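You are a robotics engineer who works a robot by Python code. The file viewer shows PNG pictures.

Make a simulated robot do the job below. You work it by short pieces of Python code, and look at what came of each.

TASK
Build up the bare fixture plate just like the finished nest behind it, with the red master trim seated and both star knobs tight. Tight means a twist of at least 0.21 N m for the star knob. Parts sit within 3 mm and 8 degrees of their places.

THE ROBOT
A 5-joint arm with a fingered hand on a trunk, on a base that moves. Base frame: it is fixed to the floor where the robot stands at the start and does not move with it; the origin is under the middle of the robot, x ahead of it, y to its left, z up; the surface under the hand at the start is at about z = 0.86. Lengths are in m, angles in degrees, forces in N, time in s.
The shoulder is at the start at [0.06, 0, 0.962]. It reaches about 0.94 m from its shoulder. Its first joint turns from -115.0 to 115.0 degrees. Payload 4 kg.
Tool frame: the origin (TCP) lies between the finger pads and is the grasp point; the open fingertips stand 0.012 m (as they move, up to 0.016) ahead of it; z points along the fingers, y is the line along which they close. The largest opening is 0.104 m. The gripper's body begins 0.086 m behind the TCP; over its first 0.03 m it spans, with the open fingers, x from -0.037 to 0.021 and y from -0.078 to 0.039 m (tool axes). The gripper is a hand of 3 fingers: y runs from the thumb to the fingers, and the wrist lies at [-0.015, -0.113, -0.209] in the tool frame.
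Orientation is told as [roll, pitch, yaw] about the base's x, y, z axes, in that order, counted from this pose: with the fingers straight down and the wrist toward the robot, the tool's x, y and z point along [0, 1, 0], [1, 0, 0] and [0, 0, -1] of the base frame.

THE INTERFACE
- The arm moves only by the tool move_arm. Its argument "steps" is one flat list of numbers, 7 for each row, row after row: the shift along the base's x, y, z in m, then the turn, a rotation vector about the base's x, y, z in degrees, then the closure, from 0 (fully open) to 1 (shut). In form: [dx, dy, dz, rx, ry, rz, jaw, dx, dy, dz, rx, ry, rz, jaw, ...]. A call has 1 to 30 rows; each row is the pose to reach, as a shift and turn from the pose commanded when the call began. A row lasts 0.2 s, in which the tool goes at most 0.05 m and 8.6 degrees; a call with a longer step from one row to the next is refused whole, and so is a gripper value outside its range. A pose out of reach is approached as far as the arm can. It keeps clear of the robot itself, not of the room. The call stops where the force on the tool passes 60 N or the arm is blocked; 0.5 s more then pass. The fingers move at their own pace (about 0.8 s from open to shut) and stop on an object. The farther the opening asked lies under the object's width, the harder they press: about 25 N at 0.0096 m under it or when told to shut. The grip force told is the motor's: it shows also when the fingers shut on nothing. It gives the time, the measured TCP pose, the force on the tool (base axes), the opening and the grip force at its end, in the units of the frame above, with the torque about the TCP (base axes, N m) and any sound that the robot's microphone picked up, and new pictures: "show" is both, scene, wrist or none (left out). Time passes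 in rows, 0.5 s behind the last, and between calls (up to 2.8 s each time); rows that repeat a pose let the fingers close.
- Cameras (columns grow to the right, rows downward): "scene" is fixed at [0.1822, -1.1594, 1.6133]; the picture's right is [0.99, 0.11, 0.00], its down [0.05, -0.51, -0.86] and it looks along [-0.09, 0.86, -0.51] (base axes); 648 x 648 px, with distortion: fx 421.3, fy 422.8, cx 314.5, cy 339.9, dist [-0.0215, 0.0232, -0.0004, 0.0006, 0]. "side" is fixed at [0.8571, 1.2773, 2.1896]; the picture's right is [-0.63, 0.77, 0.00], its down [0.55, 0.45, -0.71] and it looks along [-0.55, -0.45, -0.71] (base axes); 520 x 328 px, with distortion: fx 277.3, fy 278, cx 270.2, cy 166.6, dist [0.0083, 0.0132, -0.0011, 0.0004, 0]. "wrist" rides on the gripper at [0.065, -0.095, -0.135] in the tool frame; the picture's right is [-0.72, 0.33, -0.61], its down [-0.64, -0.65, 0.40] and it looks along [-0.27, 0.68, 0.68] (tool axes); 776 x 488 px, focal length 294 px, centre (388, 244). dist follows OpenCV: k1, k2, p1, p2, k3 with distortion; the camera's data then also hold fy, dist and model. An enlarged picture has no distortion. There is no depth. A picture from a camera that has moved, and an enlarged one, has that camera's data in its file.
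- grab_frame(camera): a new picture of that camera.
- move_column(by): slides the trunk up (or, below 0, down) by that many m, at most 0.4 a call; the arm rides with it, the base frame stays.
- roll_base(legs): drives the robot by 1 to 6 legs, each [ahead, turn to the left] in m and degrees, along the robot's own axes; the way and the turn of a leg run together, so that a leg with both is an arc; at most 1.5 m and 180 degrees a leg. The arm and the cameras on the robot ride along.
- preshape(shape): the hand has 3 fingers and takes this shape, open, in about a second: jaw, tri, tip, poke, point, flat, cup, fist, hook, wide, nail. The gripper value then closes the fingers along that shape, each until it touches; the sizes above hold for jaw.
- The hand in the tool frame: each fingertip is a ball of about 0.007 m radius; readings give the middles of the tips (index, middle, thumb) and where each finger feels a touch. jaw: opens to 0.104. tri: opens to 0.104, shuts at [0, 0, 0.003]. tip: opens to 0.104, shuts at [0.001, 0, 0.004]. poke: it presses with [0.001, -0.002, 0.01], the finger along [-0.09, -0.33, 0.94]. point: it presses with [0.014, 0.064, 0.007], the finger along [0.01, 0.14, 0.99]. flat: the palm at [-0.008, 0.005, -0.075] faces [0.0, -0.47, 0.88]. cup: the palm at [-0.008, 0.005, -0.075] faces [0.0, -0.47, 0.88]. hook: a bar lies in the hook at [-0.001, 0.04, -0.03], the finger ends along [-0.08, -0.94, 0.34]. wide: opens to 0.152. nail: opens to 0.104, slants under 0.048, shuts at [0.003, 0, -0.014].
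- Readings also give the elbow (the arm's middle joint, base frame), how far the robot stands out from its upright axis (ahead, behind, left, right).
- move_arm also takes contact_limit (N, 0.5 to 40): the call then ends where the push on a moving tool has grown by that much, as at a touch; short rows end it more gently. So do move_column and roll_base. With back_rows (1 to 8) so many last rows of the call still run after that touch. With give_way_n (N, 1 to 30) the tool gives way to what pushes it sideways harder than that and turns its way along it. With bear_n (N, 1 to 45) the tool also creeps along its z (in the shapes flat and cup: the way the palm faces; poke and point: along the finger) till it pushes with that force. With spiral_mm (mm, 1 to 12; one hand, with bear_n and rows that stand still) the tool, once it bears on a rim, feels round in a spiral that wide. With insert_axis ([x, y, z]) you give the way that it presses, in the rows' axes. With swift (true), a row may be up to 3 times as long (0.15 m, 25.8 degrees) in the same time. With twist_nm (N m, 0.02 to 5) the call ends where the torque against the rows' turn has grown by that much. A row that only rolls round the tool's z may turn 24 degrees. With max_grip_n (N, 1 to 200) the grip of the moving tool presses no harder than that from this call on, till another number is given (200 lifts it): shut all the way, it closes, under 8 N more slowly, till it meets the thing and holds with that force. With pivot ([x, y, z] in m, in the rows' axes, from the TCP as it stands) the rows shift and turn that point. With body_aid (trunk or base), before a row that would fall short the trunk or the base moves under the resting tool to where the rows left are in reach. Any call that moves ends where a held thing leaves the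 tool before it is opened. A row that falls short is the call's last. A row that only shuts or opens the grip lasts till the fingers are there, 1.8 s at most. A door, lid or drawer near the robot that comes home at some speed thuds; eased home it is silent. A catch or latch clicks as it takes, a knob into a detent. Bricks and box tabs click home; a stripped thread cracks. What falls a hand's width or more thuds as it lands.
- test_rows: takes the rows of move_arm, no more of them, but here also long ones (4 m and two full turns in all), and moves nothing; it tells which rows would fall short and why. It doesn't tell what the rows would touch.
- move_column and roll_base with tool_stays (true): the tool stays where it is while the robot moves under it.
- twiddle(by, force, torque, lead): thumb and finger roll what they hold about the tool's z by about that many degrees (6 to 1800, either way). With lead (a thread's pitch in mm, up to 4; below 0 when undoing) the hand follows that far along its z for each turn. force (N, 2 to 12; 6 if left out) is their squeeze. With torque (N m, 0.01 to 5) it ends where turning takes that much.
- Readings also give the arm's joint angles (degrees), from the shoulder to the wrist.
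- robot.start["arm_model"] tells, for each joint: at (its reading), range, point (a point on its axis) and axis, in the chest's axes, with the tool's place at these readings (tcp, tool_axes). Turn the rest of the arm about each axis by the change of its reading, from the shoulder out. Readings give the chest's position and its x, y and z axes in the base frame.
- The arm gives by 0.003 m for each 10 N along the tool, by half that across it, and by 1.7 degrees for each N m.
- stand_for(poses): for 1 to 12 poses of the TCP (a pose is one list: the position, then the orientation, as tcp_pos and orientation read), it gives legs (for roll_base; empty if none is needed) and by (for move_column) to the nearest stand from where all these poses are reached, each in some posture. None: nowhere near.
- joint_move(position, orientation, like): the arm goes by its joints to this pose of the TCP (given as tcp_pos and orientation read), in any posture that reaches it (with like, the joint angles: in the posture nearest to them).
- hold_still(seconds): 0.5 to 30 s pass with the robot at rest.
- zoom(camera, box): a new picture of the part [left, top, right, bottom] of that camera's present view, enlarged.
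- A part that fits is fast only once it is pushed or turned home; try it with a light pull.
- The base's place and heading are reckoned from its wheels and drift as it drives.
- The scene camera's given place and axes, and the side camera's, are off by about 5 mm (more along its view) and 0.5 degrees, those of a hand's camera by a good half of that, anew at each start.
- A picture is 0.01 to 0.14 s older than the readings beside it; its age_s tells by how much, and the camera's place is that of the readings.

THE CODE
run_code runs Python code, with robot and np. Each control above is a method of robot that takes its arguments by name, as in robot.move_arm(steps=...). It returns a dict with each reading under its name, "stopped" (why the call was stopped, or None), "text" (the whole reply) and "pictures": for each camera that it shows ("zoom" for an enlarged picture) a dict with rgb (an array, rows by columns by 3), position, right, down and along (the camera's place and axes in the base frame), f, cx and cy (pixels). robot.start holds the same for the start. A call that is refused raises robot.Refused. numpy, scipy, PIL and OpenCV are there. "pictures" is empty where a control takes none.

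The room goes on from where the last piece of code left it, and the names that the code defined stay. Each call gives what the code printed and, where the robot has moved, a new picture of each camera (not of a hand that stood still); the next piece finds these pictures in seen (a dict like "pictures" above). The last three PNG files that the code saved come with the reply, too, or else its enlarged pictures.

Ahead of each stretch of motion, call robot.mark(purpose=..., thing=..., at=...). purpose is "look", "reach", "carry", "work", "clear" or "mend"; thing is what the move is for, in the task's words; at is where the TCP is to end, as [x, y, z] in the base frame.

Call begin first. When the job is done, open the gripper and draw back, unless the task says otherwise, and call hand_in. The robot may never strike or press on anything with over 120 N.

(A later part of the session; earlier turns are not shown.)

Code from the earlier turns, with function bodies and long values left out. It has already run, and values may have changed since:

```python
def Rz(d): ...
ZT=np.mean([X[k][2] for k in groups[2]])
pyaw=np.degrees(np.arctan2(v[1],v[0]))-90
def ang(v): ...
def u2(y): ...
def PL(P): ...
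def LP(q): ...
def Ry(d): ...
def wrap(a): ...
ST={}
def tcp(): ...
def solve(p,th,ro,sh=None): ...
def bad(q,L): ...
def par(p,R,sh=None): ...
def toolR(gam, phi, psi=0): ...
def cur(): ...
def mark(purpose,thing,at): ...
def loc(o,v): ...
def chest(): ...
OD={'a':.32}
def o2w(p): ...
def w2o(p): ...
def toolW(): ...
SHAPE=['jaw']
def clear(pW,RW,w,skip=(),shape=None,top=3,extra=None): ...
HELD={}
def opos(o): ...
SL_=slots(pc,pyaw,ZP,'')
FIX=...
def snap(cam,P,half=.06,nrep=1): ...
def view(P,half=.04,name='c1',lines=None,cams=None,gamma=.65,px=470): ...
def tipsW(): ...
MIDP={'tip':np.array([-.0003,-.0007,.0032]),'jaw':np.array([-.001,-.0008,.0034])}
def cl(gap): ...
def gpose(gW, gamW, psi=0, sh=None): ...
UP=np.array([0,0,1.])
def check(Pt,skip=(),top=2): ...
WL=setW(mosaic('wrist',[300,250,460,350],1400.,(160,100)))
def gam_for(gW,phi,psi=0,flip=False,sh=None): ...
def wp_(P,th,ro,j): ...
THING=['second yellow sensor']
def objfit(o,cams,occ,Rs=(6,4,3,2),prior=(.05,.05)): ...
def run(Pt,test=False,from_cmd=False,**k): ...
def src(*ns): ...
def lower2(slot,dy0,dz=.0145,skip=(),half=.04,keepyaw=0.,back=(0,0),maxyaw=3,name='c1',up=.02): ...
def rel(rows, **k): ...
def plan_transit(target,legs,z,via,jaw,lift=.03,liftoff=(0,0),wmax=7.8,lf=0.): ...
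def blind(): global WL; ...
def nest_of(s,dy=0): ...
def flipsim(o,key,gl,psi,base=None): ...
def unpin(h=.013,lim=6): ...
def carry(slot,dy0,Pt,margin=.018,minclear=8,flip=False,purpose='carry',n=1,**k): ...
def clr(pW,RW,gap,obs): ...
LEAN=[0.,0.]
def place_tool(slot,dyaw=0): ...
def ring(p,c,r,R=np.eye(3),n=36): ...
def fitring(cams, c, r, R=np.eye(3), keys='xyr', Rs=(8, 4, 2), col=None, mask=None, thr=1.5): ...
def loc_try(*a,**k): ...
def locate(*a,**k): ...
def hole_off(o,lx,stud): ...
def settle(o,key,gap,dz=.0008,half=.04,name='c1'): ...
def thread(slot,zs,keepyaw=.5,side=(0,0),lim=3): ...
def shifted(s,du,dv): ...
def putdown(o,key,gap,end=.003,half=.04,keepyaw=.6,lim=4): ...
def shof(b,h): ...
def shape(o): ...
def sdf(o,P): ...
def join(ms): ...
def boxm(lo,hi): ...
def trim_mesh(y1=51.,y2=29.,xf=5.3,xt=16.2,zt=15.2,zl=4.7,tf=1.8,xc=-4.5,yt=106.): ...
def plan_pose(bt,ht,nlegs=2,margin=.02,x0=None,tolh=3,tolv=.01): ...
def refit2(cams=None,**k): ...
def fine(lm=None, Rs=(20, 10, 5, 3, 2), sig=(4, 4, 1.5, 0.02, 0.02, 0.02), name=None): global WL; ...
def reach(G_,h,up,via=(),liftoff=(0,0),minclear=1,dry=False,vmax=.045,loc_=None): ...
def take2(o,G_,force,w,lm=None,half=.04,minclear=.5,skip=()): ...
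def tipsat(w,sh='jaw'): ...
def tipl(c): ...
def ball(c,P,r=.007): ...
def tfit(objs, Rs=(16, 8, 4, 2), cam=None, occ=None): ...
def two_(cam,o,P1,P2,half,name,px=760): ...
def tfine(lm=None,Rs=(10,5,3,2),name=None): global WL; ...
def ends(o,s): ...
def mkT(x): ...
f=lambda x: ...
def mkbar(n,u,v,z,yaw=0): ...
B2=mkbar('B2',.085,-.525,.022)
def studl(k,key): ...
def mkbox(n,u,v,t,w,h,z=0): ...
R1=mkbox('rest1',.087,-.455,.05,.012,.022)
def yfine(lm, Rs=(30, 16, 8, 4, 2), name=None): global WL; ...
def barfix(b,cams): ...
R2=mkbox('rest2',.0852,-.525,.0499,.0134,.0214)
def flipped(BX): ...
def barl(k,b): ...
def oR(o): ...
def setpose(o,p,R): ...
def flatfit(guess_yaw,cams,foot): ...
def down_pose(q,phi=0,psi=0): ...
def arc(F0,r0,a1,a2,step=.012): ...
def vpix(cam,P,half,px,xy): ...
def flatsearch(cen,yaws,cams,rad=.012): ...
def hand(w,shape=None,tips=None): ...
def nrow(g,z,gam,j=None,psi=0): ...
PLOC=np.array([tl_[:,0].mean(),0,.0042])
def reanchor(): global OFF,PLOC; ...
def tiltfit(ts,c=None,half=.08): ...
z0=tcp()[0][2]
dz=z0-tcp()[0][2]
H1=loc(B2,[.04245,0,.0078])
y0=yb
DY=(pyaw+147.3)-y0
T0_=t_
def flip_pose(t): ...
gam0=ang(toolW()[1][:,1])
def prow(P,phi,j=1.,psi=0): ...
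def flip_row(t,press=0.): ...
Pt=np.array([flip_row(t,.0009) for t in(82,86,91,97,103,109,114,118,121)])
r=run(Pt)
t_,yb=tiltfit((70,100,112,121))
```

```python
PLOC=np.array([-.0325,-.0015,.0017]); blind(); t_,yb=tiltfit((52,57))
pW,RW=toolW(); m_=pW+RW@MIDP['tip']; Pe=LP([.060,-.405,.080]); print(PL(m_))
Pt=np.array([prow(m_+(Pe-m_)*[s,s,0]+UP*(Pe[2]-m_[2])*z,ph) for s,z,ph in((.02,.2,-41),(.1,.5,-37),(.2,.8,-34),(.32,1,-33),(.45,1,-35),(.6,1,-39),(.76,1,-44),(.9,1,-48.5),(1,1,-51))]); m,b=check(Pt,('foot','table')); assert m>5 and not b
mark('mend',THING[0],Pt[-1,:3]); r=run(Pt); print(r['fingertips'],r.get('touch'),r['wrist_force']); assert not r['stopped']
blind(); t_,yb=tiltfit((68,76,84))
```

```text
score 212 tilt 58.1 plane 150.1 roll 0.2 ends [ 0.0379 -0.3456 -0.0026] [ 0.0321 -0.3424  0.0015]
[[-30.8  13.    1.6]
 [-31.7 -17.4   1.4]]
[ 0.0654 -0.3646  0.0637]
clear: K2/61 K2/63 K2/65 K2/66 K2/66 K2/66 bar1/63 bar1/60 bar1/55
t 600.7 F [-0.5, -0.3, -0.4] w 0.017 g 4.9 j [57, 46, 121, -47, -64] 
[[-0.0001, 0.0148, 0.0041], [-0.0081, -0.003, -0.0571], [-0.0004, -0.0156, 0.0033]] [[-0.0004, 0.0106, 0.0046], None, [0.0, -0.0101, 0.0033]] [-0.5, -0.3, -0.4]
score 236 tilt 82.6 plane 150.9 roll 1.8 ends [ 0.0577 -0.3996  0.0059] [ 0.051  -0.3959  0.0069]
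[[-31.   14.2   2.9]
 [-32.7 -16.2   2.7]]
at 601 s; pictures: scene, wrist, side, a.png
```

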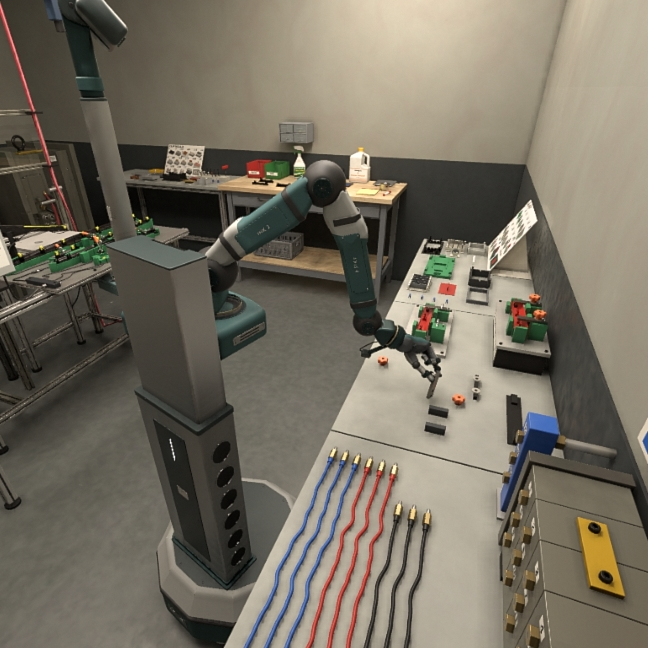

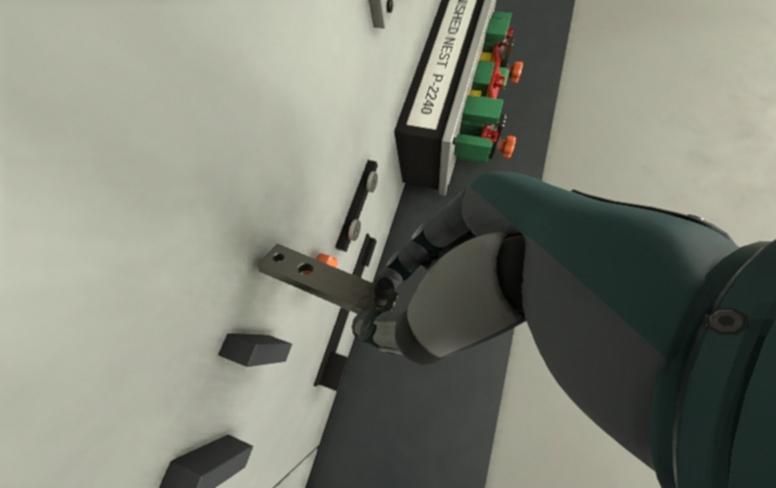

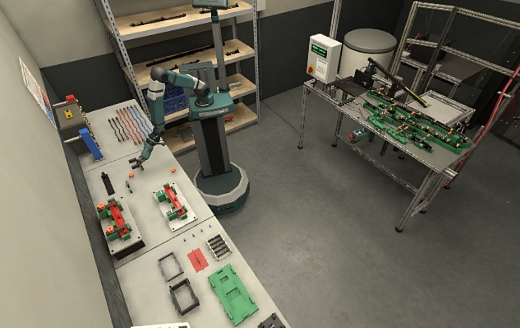

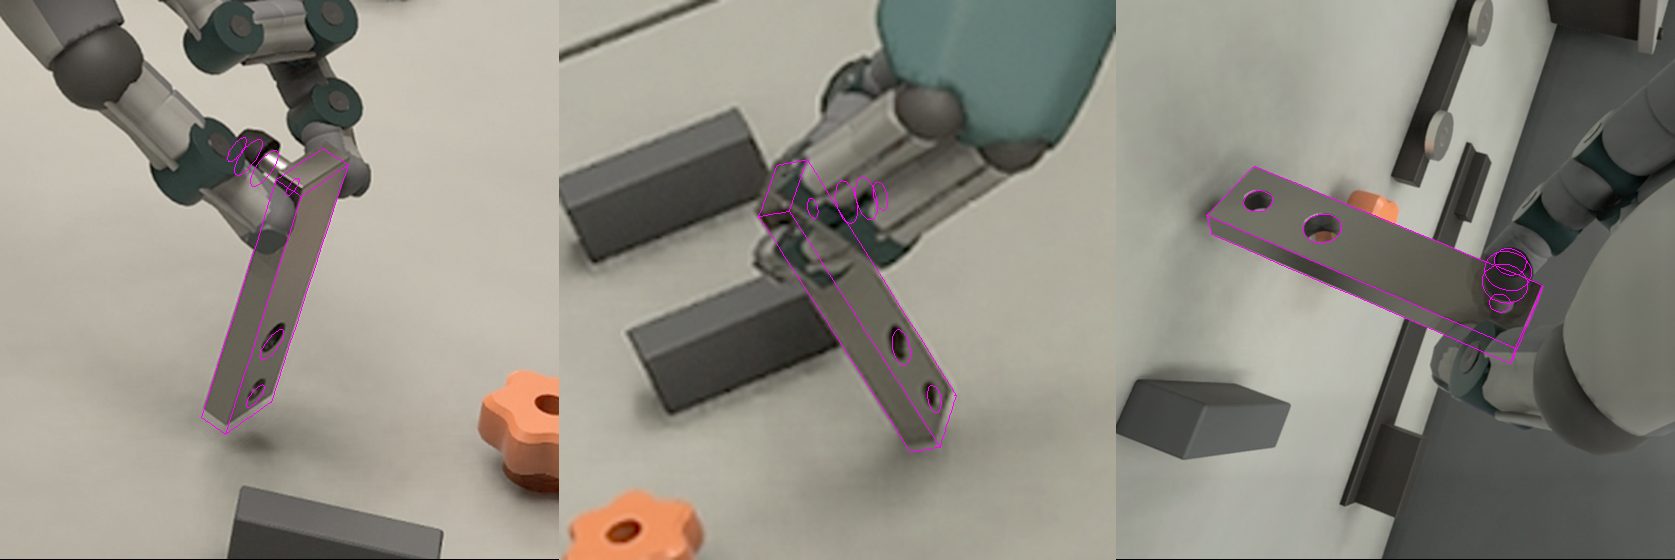

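```python
mark('mend',THING[0],tcp()[0]-UP*.008)
z0=tcp()[0][2]; r=rel([(0,0,-z*1e-3) for z in(2.5,4.5,6,7,8,8.9,9.7,10.5,11.2)],contact_limit=1.8); dz=z0-tcp()[0][2]; print(dz,r['wrist_force'],r['fingertips'])
pW,RW=toolW(); M0=pW+RW@MIDP['tip']; f_=u2(pyaw+150); LX=.0745; LZ=.0023
def pin2d(t):
    a=np.radians(t); ex=np.array([np.cos(a),-np.sin(a)]); ez=np.array([-np.sin(a),-np.cos(a)])   # bar's x and z in (ahead, up)
    return (-LX*ex+(LZ-.0078)*ez if t<=90 else np.array([.0078,0])-LX*ex+LZ*ez),ex
def over(t,press):
    q,ex=pin2d(t); d=q-pin2d(t_)[0]+ex*press; return M0+f_*d[0]+UP*d[1]
ts=(84,88,93,98,104,110,115,119,122); Ps=[over(t,.0009) for t in ts]
print(np.array([[(P-M0)@f_,(P-M0)@np.cross(UP,f_),(P-M0)[2]] for P in Ps]).round(4))
Pt=np.array([prow(P,np.interp(t,[82,122],[-51,-44])) for P,t in zip(Ps,ts)]); print(np.diff(np.r_[[cur()],Pt[:,:5]],axis=0).round(4)); print([round(ang(solve(w[:3],w[3],w[4])[0][:,1])+OD['a']-pyaw,1) for w in Pt])
```

```text
t 602.5 F [0.5, -1.3, 0.0] w 0.017 g 5.2 j [57, 48, 120, -48, -64] STOP stopped in row 6: the force on the tool changed by as much as was aske
0.007044376736426883 [0.5, -1.3, 0.0] [[-0.0001, 0.0148, 0.0041], [-0.0081, -0.003, -0.0571], [-0.0004, -0.0156, 0.0033]]
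[[ 0.0019 -0.     -0.0008]
 [ 0.0071  0.     -0.0008]
 [ 0.0135 -0.     -0.001 ]
 [ 0.0199  0.     -0.0014]
 [ 0.0275 -0.     -0.0026]
 [ 0.0349 -0.     -0.0046]
 [ 0.041  -0.     -0.0069]
 [ 0.0456 -0.     -0.0091]
 [ 0.049  -0.     -0.011 ]]
[[-0.0012  0.0015 -0.0008  0.462   0.1881]
 [-0.0033  0.004   0.      0.5001  0.5694]
 [-0.0041  0.0049 -0.0001  0.6216  0.7202]
 [-0.0041  0.0049 -0.0004  0.6175  0.7298]
 [-0.0048  0.0058 -0.0012  0.7354  0.8889]
 [-0.0047  0.0057 -0.002   0.729   0.9038]
 [-0.0038  0.0046 -0.0022  0.6024  0.7648]
 [-0.0029  0.0036 -0.0022  0.4785  0.6198]
 [-0.0021  0.0026 -0.0018  0.3568  0.4695]]
[np.float64(61.8), np.float64(61.9), np.float64(61.9), np.float64(62.0), np.float64(62.0), np.float64(62.0), np.float64(62.0), np.float64(62.0), np.float64(62.0)]
at 603 s; pictures: scene, wrist, side
```

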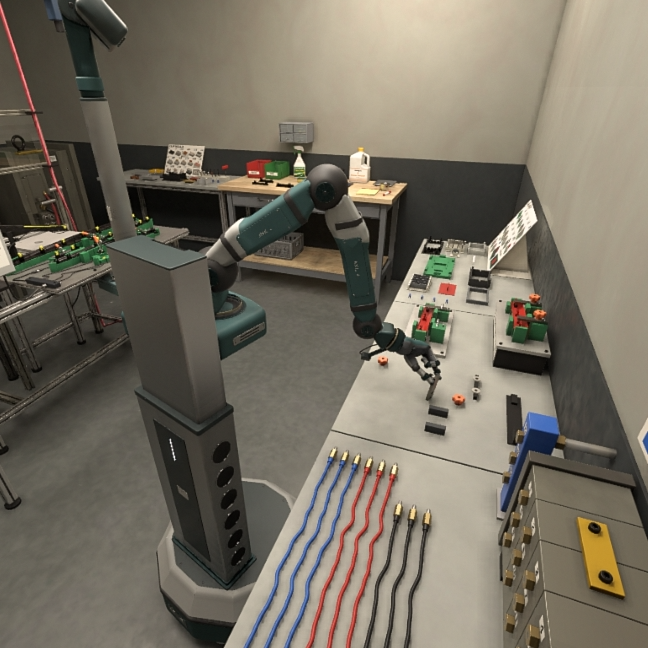

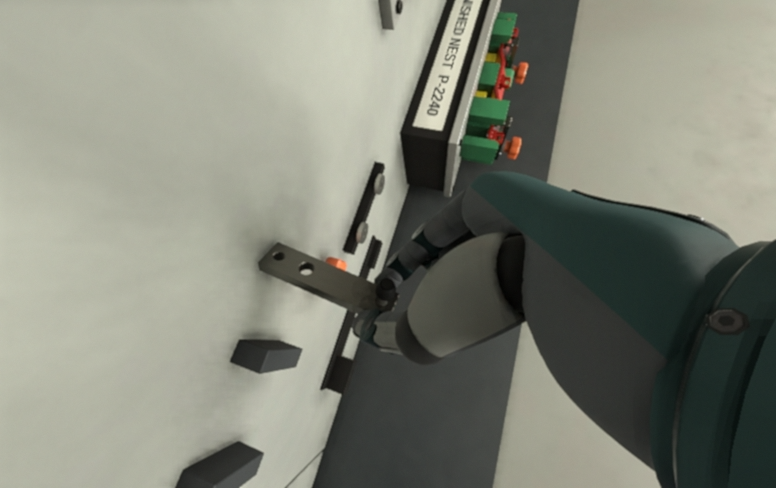

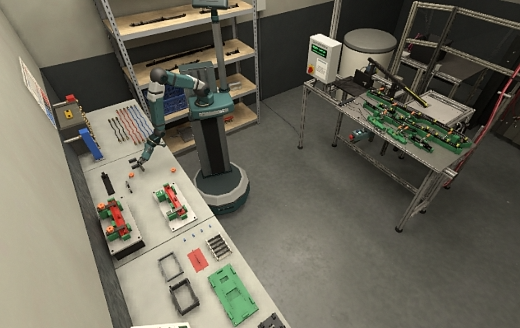

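```python
for n in ['over','tiltfit','run','mark','blind','prow','barfix','settle']:
    try:
        print(src(n))
    except Exception as e:
        print(n,e)
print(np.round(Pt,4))
print(cur(), t_, f_)
```

```text
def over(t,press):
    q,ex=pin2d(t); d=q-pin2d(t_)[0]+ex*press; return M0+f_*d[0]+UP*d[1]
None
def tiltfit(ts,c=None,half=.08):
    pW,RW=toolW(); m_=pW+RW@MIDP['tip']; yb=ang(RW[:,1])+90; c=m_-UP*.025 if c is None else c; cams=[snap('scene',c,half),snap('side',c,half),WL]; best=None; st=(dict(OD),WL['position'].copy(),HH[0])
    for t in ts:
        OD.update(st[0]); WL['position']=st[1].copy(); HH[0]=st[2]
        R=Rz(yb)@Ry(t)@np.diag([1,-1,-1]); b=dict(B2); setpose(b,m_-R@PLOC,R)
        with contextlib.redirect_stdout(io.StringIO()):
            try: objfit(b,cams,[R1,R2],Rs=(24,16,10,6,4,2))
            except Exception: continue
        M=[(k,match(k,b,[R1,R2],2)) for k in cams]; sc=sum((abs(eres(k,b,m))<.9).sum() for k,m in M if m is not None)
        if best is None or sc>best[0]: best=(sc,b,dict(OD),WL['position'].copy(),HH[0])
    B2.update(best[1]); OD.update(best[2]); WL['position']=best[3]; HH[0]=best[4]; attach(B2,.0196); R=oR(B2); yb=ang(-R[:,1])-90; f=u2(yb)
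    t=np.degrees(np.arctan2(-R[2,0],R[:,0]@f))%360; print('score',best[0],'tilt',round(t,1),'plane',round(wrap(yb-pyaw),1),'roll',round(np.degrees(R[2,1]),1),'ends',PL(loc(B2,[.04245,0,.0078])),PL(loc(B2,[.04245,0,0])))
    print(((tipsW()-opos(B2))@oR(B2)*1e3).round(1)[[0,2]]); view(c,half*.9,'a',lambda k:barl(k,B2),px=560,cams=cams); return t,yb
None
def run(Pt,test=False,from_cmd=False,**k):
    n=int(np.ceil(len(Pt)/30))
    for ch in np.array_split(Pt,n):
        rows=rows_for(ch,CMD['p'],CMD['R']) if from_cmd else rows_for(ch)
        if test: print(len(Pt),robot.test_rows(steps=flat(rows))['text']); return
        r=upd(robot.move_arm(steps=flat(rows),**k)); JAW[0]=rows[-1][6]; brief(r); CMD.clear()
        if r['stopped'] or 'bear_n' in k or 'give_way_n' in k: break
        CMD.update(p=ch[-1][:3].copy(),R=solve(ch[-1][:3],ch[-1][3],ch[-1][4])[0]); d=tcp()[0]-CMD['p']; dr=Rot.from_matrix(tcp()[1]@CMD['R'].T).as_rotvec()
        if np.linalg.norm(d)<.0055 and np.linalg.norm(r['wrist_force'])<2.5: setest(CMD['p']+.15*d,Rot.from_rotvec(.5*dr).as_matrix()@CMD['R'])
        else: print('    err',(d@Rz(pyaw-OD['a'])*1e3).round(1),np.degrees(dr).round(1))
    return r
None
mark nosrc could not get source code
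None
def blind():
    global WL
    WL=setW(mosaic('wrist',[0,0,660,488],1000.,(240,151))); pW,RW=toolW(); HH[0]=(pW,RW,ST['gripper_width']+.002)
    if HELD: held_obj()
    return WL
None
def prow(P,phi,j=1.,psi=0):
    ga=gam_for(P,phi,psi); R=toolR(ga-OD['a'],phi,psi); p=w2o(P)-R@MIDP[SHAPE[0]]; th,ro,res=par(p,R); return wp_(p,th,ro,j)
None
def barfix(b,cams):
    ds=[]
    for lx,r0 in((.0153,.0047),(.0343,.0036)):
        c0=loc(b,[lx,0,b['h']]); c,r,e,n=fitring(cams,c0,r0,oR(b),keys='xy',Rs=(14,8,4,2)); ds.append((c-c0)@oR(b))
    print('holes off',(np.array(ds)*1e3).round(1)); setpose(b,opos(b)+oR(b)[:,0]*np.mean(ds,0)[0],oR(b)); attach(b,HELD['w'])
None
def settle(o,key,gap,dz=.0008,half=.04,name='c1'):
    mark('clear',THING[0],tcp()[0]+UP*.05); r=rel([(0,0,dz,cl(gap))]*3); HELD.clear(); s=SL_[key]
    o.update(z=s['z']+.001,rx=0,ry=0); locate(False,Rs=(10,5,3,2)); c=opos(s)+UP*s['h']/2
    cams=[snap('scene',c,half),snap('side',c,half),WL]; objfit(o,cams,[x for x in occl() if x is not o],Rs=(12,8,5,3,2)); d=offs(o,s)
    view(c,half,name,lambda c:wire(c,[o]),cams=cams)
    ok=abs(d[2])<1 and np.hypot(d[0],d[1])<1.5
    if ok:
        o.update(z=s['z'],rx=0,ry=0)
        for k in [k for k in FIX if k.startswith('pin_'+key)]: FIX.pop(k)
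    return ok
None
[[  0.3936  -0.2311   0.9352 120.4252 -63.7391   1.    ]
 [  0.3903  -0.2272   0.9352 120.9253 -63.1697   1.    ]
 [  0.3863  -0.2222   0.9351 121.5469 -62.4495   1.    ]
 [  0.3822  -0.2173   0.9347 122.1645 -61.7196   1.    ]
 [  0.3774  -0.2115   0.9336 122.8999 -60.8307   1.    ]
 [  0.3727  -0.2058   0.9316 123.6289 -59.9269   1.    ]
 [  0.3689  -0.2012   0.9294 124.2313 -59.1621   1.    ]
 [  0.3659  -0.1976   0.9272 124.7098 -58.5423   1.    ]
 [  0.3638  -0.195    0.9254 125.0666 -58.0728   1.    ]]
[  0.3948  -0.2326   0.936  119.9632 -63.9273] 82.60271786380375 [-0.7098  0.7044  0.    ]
at 603 s; pictures: none, as the robot has not moved
```

```python
mark('mend',THING[0],Pt[-1,:3]); r=run(Pt); blind(); t2,yb=tiltfit((70,100,112,122))
```

```text
t 604.6 F [0.1, 0.0, 0.2] w 0.0166 g 5.0 j [54, 46, 124, -44, -58] 
score 257 tilt 122.0 plane 151.1 roll -0.4 ends [ 0.056  -0.3991  0.004 ] [ 0.0501 -0.3959 -0.0001]
[[-29.5  13.4   1.9]
 [-29.9 -17.    2.4]]
at 605 s; pictures: scene, wrist, side, a.png
```

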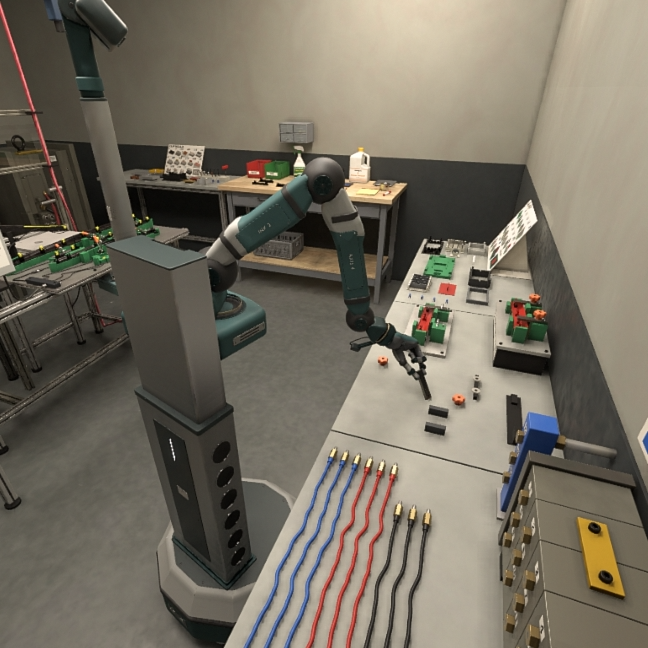

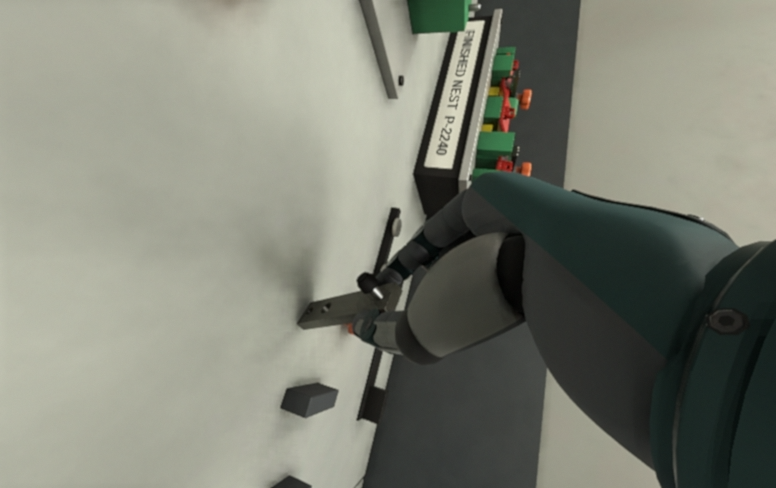

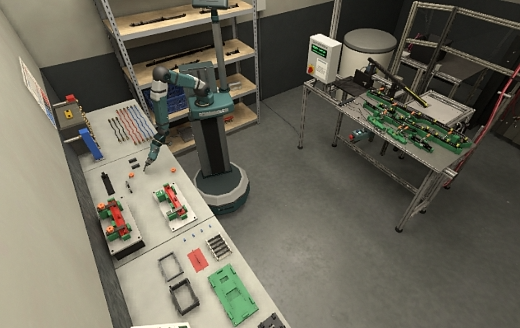

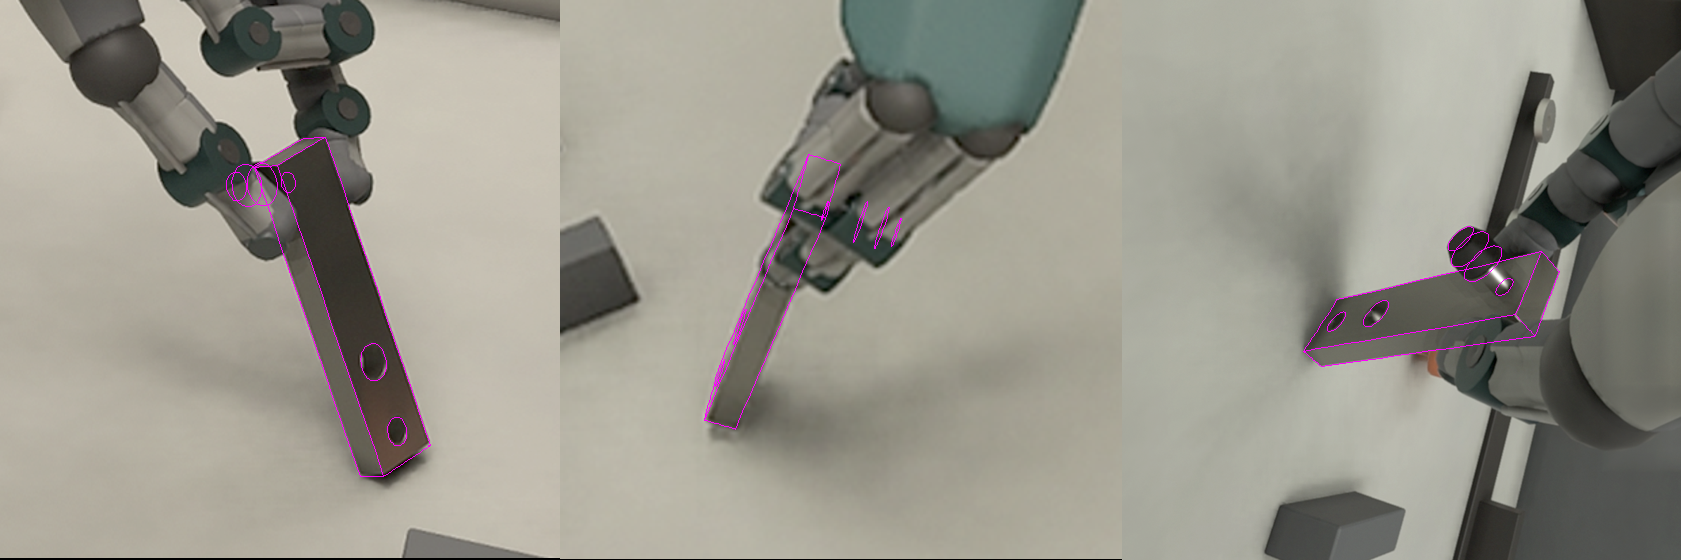

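```python
for n in ['pin2d','gam_for','toolR','gpose','path','slowend','wp_','clear','check','sim_place','hand','place_tool','place_par','pinch','descend','hover','reach','lower2','thread','release']:
    try:
        src(n)
    except Exception as e:
        print(n,e)
print(PLOC, LEAN, MIDP, M0, PL(M0))
```

```text
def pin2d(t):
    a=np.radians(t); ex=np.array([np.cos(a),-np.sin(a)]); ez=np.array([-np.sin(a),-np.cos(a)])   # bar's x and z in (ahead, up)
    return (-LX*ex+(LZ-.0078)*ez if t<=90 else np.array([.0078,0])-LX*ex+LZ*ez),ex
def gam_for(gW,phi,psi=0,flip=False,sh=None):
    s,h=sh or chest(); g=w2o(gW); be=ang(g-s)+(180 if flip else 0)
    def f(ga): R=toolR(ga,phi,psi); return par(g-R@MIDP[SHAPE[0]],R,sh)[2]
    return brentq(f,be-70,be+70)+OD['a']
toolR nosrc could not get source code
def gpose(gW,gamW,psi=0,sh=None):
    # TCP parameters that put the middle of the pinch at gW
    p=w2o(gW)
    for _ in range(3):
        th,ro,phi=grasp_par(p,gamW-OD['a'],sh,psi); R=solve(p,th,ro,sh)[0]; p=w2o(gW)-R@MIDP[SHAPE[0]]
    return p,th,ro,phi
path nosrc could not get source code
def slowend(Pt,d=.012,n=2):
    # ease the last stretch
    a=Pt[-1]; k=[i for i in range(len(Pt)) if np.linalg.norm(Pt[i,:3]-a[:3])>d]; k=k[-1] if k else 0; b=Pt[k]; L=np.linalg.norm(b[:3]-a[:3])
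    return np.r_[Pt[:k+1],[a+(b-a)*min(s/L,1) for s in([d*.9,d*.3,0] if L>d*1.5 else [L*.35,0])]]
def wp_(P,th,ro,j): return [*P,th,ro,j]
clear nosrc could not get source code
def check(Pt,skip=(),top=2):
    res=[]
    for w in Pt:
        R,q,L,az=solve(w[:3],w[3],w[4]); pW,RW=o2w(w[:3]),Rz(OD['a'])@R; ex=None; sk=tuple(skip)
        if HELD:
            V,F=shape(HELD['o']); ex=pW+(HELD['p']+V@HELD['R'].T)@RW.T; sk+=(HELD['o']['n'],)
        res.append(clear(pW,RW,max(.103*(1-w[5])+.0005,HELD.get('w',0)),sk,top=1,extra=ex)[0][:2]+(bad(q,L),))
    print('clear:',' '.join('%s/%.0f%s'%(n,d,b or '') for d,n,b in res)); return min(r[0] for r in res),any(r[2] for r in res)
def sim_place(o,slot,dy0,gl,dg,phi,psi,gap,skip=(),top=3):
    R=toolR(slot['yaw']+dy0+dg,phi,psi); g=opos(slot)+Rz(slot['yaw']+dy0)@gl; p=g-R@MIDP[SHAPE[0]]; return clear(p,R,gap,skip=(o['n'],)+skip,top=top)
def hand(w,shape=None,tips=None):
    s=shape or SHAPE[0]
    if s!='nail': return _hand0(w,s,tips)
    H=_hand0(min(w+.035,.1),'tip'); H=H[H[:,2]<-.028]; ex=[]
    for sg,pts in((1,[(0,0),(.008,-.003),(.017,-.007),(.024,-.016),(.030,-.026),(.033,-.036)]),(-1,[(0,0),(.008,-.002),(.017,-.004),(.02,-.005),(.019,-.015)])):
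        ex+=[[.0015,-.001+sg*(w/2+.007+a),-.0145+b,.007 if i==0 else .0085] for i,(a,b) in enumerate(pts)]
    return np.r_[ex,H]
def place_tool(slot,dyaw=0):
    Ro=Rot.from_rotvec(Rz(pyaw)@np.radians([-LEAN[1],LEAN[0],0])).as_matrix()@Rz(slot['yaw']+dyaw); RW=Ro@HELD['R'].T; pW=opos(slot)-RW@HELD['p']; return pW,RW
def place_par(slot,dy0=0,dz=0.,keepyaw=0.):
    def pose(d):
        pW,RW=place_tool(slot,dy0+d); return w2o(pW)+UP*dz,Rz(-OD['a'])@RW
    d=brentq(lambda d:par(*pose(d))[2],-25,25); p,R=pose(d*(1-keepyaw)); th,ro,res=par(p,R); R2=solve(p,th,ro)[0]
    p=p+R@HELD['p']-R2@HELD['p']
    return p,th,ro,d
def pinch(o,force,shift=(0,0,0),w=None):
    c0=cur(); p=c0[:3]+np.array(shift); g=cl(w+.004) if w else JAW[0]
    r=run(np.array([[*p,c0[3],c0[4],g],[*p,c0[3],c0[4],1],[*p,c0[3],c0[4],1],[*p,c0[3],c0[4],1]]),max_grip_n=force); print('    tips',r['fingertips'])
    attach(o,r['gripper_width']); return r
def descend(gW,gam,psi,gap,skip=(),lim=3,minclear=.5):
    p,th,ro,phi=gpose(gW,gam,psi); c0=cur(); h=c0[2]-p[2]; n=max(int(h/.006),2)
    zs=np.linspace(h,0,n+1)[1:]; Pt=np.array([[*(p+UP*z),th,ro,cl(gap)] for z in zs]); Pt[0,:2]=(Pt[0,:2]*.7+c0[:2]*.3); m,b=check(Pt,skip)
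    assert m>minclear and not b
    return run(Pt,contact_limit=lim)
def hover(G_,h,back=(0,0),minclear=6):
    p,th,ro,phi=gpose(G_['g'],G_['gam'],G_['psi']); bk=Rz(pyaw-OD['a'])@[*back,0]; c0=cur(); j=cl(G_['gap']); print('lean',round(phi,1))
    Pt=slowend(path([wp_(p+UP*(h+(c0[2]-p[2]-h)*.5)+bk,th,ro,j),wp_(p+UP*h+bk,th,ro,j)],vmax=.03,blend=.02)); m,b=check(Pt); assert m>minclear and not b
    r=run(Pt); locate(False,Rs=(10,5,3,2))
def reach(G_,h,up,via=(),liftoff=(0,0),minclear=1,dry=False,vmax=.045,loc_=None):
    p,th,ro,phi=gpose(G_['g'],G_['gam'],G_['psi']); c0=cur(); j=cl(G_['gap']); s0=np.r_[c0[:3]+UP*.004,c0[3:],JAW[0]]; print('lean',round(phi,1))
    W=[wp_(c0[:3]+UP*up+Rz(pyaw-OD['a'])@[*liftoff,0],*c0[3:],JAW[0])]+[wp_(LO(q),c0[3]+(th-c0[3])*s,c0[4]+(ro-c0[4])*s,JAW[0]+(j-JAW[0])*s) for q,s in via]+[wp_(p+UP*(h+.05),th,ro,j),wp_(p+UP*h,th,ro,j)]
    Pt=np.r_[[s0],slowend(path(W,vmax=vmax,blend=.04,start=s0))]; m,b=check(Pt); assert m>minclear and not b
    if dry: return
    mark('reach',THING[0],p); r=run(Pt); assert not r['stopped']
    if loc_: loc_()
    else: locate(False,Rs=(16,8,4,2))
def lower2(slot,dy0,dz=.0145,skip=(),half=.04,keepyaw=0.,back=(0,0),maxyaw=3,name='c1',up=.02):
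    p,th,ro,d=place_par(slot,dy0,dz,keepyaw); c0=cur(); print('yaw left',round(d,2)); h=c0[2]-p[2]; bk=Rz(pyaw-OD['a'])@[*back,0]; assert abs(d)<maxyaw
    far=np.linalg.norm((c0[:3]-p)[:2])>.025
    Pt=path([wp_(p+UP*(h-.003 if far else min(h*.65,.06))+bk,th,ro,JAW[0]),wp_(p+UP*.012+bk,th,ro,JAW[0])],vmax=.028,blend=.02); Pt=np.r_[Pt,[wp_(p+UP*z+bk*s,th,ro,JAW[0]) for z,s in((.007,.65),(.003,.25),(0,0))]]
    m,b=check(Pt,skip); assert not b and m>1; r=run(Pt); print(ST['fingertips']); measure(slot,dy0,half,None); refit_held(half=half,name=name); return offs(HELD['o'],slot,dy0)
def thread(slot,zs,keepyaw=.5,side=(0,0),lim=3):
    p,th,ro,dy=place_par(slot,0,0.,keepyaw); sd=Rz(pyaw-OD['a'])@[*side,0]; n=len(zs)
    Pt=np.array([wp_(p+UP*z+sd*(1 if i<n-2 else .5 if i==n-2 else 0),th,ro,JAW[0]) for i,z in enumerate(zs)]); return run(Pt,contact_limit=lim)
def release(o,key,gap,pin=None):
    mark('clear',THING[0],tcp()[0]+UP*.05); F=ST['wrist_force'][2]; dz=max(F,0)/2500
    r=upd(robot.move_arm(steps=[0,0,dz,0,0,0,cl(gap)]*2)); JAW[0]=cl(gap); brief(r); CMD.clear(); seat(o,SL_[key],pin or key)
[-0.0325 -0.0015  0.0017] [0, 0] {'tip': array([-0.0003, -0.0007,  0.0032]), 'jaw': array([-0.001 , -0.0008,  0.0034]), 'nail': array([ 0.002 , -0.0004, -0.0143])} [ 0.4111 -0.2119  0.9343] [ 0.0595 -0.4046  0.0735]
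at 605 s; pictures: none, as the robot has not moved
```

```python
pW,RW=toolW(); m_=pW+RW@MIDP['tip']; piv=loc(B2,[.04245,0,0]); piv[2]=ZT
lp=(m_-opos(B2))@oR(B2); print('pinch local',lp)
R0b=oR(B2).copy(); yb0=yb
def barR(t,yb_): return Rz(yb_)@Ry(t)@np.diag([1,-1,-1])
print(np.round(barR(t2,yb0)-R0b,3))
def pin3(t,yb_):
    R=barR(t,yb_); return piv+R@(lp-np.array([.04245,0,0]))
print('now',PL(m_),'model',PL(pin3(t2,yb0)))
g0=ang(RW[:,1]); print('gam',wrap(g0-pyaw))
Pe=pin3(165.5,pyaw+147.5); print(PL(Pe))
for ph in (-51,-45,-40,-38,-35):
    print(ph, wrap(gam_for(Pe,ph)-pyaw), wrap(gam_for(m_,ph)-pyaw))
```

```text
pinch local [-0.0302 -0.0022  0.0021]
[[ 0.004  0.    -0.003]
 [ 0.004  0.    -0.003]
 [-0.     0.007  0.   ]]
now [ 0.0172 -0.3797  0.0627] model [ 0.017  -0.3801  0.0628]
gam 62.12405025250294
[-0.0099 -0.3602  0.0203]
-51 68.54153814567371 65.54586339081442
-45 65.53773949985813 62.552899799007264
-40 62.532294059859225 59.55798402391926
-38 61.188477877776165 58.21881413828953
-35 59.009305729389496 56.04712104245692
at 605 s; pictures: none, as the robot has not moved
```

```python
from scipy.optimize import brentq
gt0=gam_for(m_,-44.3); off=m_-pin3(t2,yb0)
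rows=[]
ts=[124.5,129,135,142,149,155,160,163.5,165.3,166.2]
for t in ts:
    s=(t-t2)/(166.2-t2); P=pin3(t,yb0-3.8*s)+off; ga=g0-4.4*s
    ph=brentq(lambda p:wrap(gam_for(P,p)-ga),-60,-15); rows.append(prow(P,ph,1.)); print(t,PL(P),round(ph,1))
Pt=np.array(rows); print(np.round(np.r_[[np.r_[cur(),1]],Pt],4))
FIX.pop('foot',None)
for w in Pt[[0,4,-1]]:
    R,q,L,az=solve(w[:3],w[3],w[4]); print(clear(o2w(w[:3]),Rz(OD['a'])@R,.02,('B2',),top=3),bad(q,L))
run(Pt,test=True)
```

```text
124.5 [ 0.0149 -0.3783  0.061 ] -43.4
129 [ 0.0109 -0.3757  0.0577] -42.0
135 [ 0.0061 -0.3725  0.0528] -40.2
142 [ 0.0011 -0.3689  0.0463] -38.4
149 [-0.0031 -0.3657  0.0391] -36.7
155 [-0.006  -0.3632  0.0325] -35.4
160 [-0.008  -0.3614  0.0267] -34.4
163.5 [-0.0091 -0.3603  0.0226] -33.7
165.3 [-0.0096 -0.3598  0.0204] -33.4
166.2 [-0.0098 -0.3595  0.0193] -33.3
[[  0.3638  -0.1948   0.9253 125.2107 -58.2213   1.    ]
 [  0.3622  -0.1927   0.9236 125.4718 -57.5315   1.    ]
 [  0.3594  -0.1889   0.9204 126.4177 -56.2331   1.    ]
 [  0.3561  -0.1842   0.9156 127.5709 -54.5784   1.    ]
 [  0.3527  -0.1792   0.9092 128.772  -52.7607   1.    ]
 [  0.35    -0.1747   0.9021 129.8304 -51.0686   1.    ]
 [  0.3482  -0.1714   0.8955 130.6331 -49.7217   1.    ]
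 [  0.347   -0.1691   0.8898 131.2336 -48.6743   1.    ]
 [  0.3464  -0.1677   0.8856 131.6192 -47.9826   1.    ]
 [  0.3462  -0.167    0.8834 131.8068 -47.6402   1.    ]
 [  0.3461  -0.1667   0.8823 131.8979 -47.4725   1.    ]]
[(52.7, 'table', 0), (79.3, 'bar1', 41), (95.1, 'K2', 0)] []
[(31.0, 'table', 0), (87.9, 'K1', 18), (93.6, 'bar1', 41)] []
[(11.2, 'table', 0), (72.9, 'K1', 19), (101.6, 'bar1', 41)] []
10 every row is in reach
fingertips at the last pose, as now bent (base frame): [[0.36, -0.159, 0.879], [0.329, -0.148, 0.934], [0.336, -0.176, 0.88]]
at 605 s; pictures: scene, wrist, side
```

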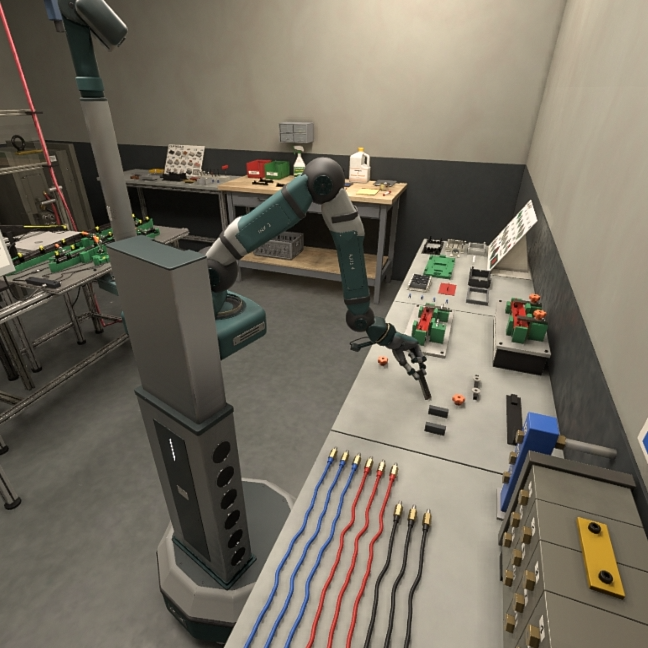

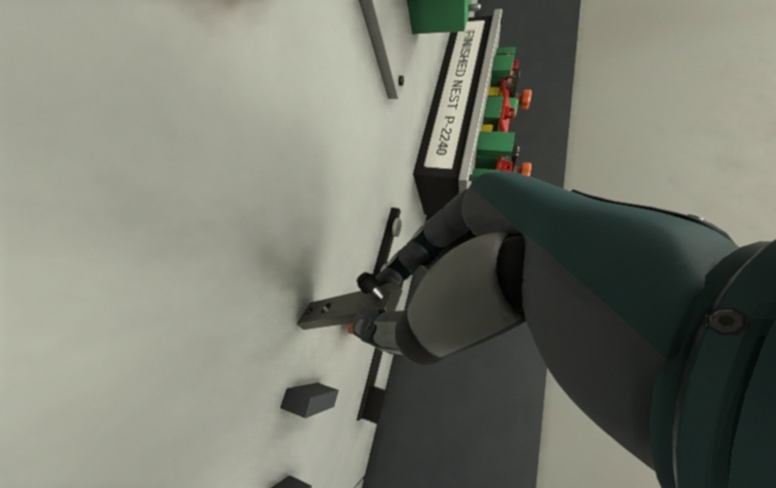

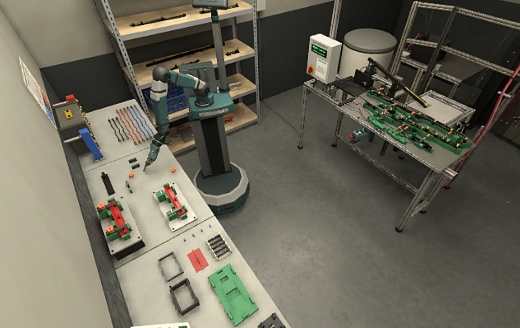

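```python
mark('mend',THING[0],Pt[-1,:3]); r=run(Pt); blind(); PLOC=lp.copy(); t3,yb=tiltfit((155,166))
```

```text
t 606.9 F [-0.6, 1.3, 0.0] w 0.0166 g 5.4 j [52, 49, 122, -39, -48] 
score 224 tilt 167.0 plane 147.0 roll 0.1 ends [ 0.0515 -0.3971  0.0076] [ 0.05   -0.3962  0.    ]
[[-29.9  14.    2.7]
 [-29.9 -16.4   3.6]]
at 607 s; pictures: scene, wrist, side, a.png
```

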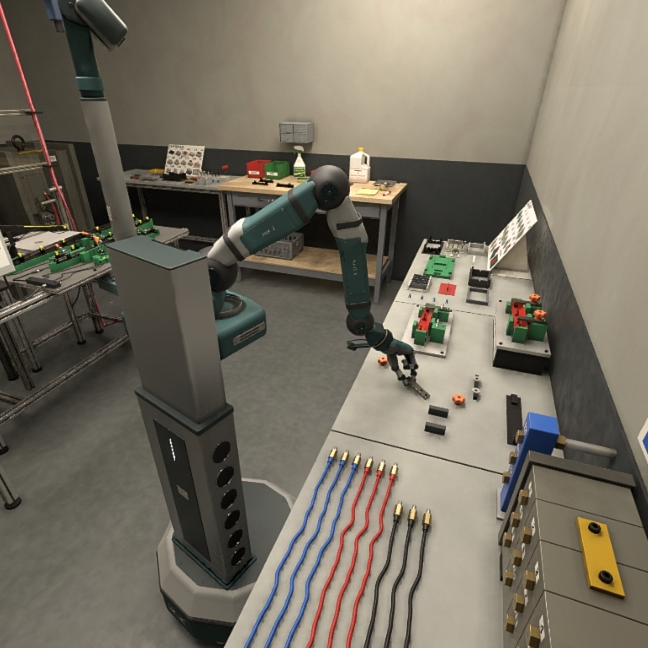

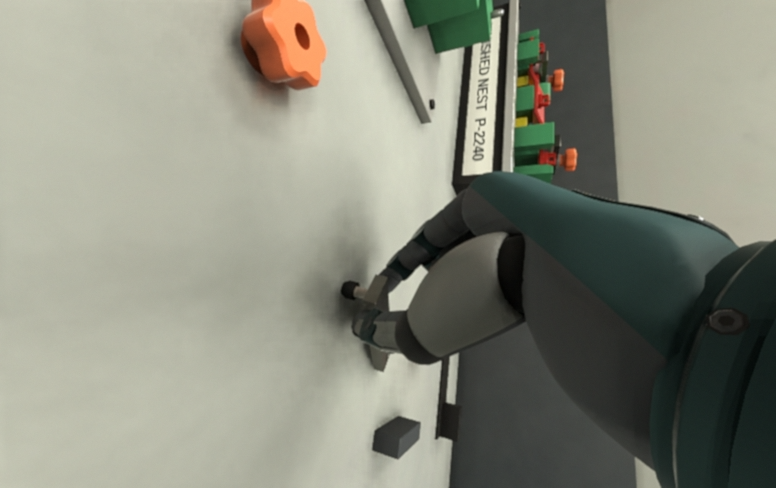

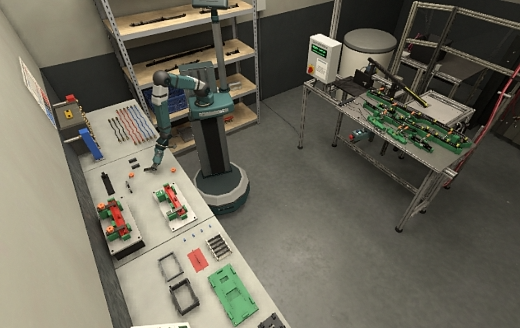

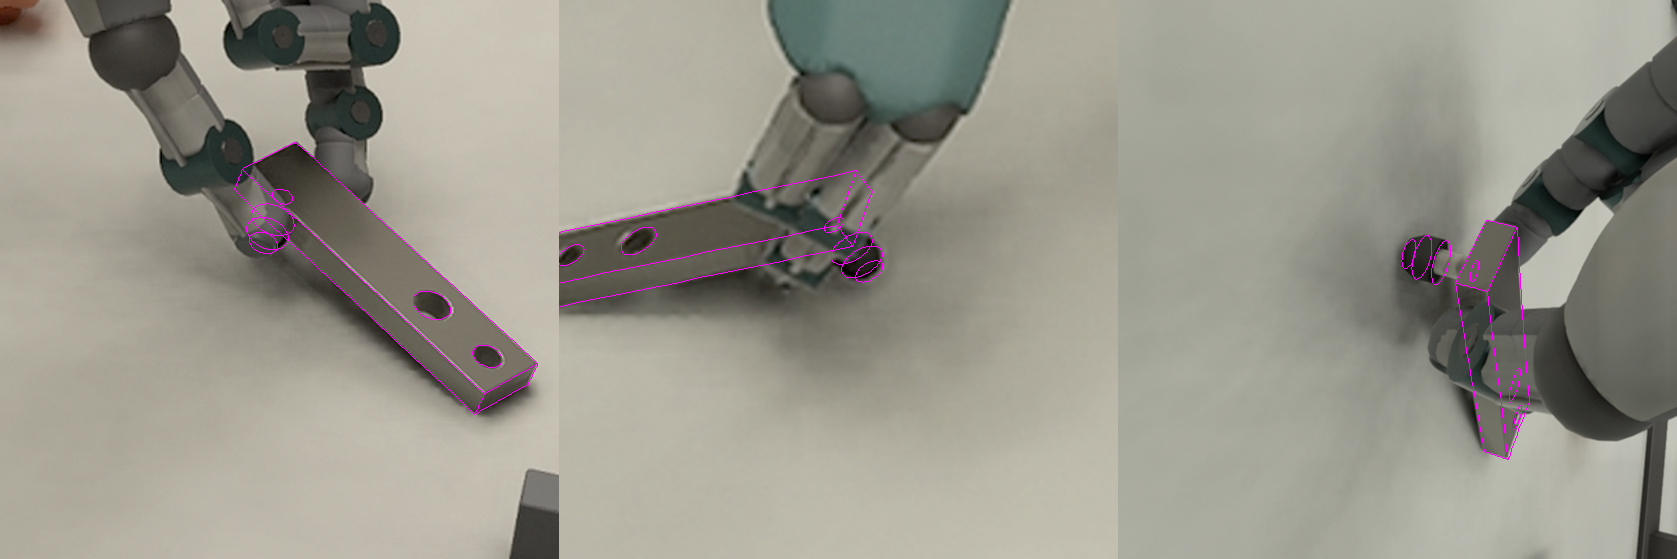

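```python
HELD.clear(); Rb=oR(B2).copy(); pb=opos(B2).copy(); print(wrap(ang(Rb[:,0])-pyaw))
pW,RW=toolW(); m_=pW+RW@MIDP['tip']; l0=(m_-pb)@Rb; print(l0, wrap(ang(RW[:,1])-pyaw))
gaT=ang(Rb[:,1]); j=cl(.031); c0=cur()
rows=[np.r_[c0,j],np.r_[c0,j]]
for s in (.2,.55,.88,1,1):
    P=pb+Rb@(l0+(np.array([-.001,0,.0042])-l0)*s); ph=brentq(lambda p:wrap(gam_for(P,p)-gaT),-60,-15); rows.append(prow(P,ph,j)); print(PL(P),round(ph,1))
Pt=np.array(rows)
for w in Pt[[0,3,-1]]:
    R,q,L,az=solve(w[:3],w[3],w[4]); print(clear(o2w(w[:3]),Rz(OD['a'])@R,.031,(),top=3),bad(q,L))
print(np.round(Pt,4))
```

```text
-33.011796008543996
[-0.0302 -0.0015  0.0035] 57.804951342812274
[-0.0046 -0.3622  0.0186] -32.9
[ 0.0041 -0.3672  0.0166] -34.0
[ 0.0123 -0.3719  0.0146] -35.0
[ 0.0153 -0.3736  0.0139] -35.3
[ 0.0153 -0.3736  0.0139] -35.3
[(3.7, 'B2', 0), (11.7, 'table', 0), (73.2, 'K1', 19)] []
[(4.5, 'B2', 0), (8.4, 'table', 0), (82.2, 'K1', 20)] []
[(5.2, 'B2', 0), (5.8, 'table', 0), (73.0, 'bar1', 41)] []
[[  0.3461  -0.1668   0.8824 131.8694 -47.5955   0.7039]
 [  0.3461  -0.1668   0.8824 131.8694 -47.5955   0.7039]
 [  0.3497  -0.1712   0.8812 132.1008 -47.0958   0.7039]
 [  0.3561  -0.1789   0.8791 131.4807 -48.2328   0.7039]
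 [  0.3621  -0.1862   0.8771 130.8804 -49.2946   0.7039]
 [  0.3643  -0.1888   0.8764 130.6583 -49.6784   0.7039]
 [  0.3643  -0.1888   0.8764 130.6583 -49.6784   0.7039]]
at 607 s; pictures: none, as the robot has not moved
```

```python
s=SL_['barN']; print(PL(opos(s)),wrap(s['yaw']-pyaw), chest())
for dz in (.0,.01,.03):
    P=opos(s)+Rz(s['yaw'])@[-.001,0,.004]+UP*dz
    print(dz,[ (ph,round(wrap(gam_for(P,ph)-pyaw),1)) for ph in (-44,-46,-48,-50,-52,-54)])
P=pb+Rb@[-.001,0,.0042]
print([ (ph,round(wrap(gam_for(P,ph)-pyaw),1)) for ph in (-33,-35,-37,-39,-41)])
print(ST['joint_angles'] if 'joint_angles' in ST else ST.keys())
```

```text
[ 0.0156 -0.0798  0.0654] 0.0 (array([-0.1788, -0.162 ,  1.2181]), 52.888325270850885)
0.0 [(-44, np.float64(86.1)), (-46, np.float64(87.1)), (-48, np.float64(88.1)), (-50, np.float64(89.1)), (-52, np.float64(90.0)), (-54, np.float64(90.8))]
0.01 [(-44, np.float64(86.1)), (-46, np.float64(87.1)), (-48, np.float64(88.1)), (-50, np.float64(89.1)), (-52, np.float64(90.0)), (-54, np.float64(90.8))]
0.03 [(-44, np.float64(86.1)), (-46, np.float64(87.1)), (-48, np.float64(88.1)), (-50, np.float64(89.1)), (-52, np.float64(90.0)), (-54, np.float64(90.8))]
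[(-33, np.float64(55.1)), (-35, np.float64(56.7)), (-37, np.float64(58.2)), (-39, np.float64(59.6)), (-41, np.float64(60.9))]
dict_keys(['stopped', 'text', 'time_s', 'tcp_pos', 'orientation', 'wrist_force', 'ft_torque', 'gripper_width', 'grasp_force', 'shape', 'fingertips', 'joint angles', 'elbow', 'trunk travel left (down, up)', 'robot x, y, heading', 'stands out', 'chest position', 'chest axes', 'arm_model', "joints allow a turn about the tool's z of", 'touch', 'mean force', 'tcp_raw', 'heard', 'stopped in row 3', 'stopped in row 8', 'stopped in row 6', 'stopped in row 5', 'cut short', 'stopped in row 7', 'fingers rolled', 'strokes', 'stopped in row 9'])
at 607 s; pictures: none, as the robot has not moved
```

```python
piv=loc(B2,[.04245,0,0]); dy=2.7
def turned(a): R=Rz(a)@Rb; return piv+Rz(a)@(pb-piv),R
pb2,Rb2=turned(dy); gaT=ang(Rb2[:,1]); g0=ang(RW[:,1]); rows=[]
for s_,jj in ((.5,1),(1,1),(1,1),(1,j),(1,j)):
    p_,R_=turned(dy*s_); P=p_+R_@l0+UP*.0002; ga=g0+(gaT+.4-g0)*s_; ph=brentq(lambda p:wrap(gam_for(P,p)-ga),-60,-15); rows.append(prow(P,ph,jj)); print(PL(P),round(ph,1))
for s_ in (.2,.55,.88,1,1):
    P=pb2+Rb2@(l0+(np.array([-.001,0,.0042])-l0)*s_); ph=brentq(lambda p:wrap(gam_for(P,p)-gaT),-60,-15); rows.append(prow(P,ph,j)); print(PL(P),round(ph,1))
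Pt=np.array(rows); print(np.round(np.r_[[np.r_[cur(),1]],Pt],4))
mark('mend',THING[0],Pt[-1,:3]); r=run(Pt); blind()
setpose(B2,pb2,Rb2); c=loc(B2,[0,0,.004]); cams=[snap('scene',c,.07),snap('side',c,.07),WL]
objfit(B2,cams,[R1,R2],Rs=(12,8,5,3,2)); Rb=oR(B2).copy(); pb=opos(B2).copy()
print('yaw',wrap(ang(Rb[:,0])-pyaw),'tilt',np.degrees(np.arcsin(Rb[2,0])),'roll',np.degrees(Rb[2,1]),PL(loc(B2,[.04245,0,0])))
print(((tipsW()-pb)@Rb*1e3).round(1)); view(c,.06,'a',lambda k:barl(k,B2),px=560,cams=cams)
```

```text
[-0.0104 -0.3607  0.02  ] -34.9
[-0.0112 -0.3622  0.02  ] -36.6
[-0.0112 -0.3622  0.02  ] -36.6
[-0.0112 -0.3622  0.02  ] -36.6
[-0.0112 -0.3622  0.02  ] -36.6
[-0.0061 -0.3648  0.0186] -36.7
[ 0.0028 -0.3694  0.0166] -37.9
[ 0.0112 -0.3737  0.0146] -38.9
[ 0.0143 -0.3753  0.0139] -39.3
[ 0.0143 -0.3753  0.0139] -39.3
[[  0.3461  -0.1668   0.8824 131.8694 -47.5955   1.    ]
 [  0.3447  -0.1678   0.8825 130.8928 -49.273    1.    ]
 [  0.3433  -0.1688   0.8825 129.8673 -51.0078   1.    ]
 [  0.3433  -0.1688   0.8825 129.8673 -51.0078   1.    ]
 [  0.3433  -0.1688   0.8825 129.8673 -51.0078   0.7039]
 [  0.3433  -0.1688   0.8825 129.8673 -51.0078   0.7039]
 [  0.3472  -0.173    0.8811 129.807  -51.107    0.7039]
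 [  0.3539  -0.1804   0.879  129.0929 -52.257    0.7039]
 [  0.3602  -0.1874   0.877  128.4012 -53.3329   0.7039]
 [  0.3625  -0.1899   0.8762 128.1451 -53.7222   0.7039]
 [  0.3625  -0.1899   0.8762 128.1451 -53.7222   0.7039]]
t 609.8 F [0.2, -0.9, 0.7] w 0.0303 g 0.0 j [54, 52, 120, -44, -53] 
B2 n [99, 32, 134] med [0.33, 0.29, 0.27] hand shift [-0.   0.3  0.3]
yaw -30.28703163504059 tilt -13.317000348248898 roll 0.6684399149767627 [ 0.0509 -0.397  -0.0001]
[[ -1.6  24.3   2.6]
 [-38.5  -2.5  41.9]
 [ -3.  -21.3   3.2]]
at 610 s; pictures: scene, wrist, side, a.png
```

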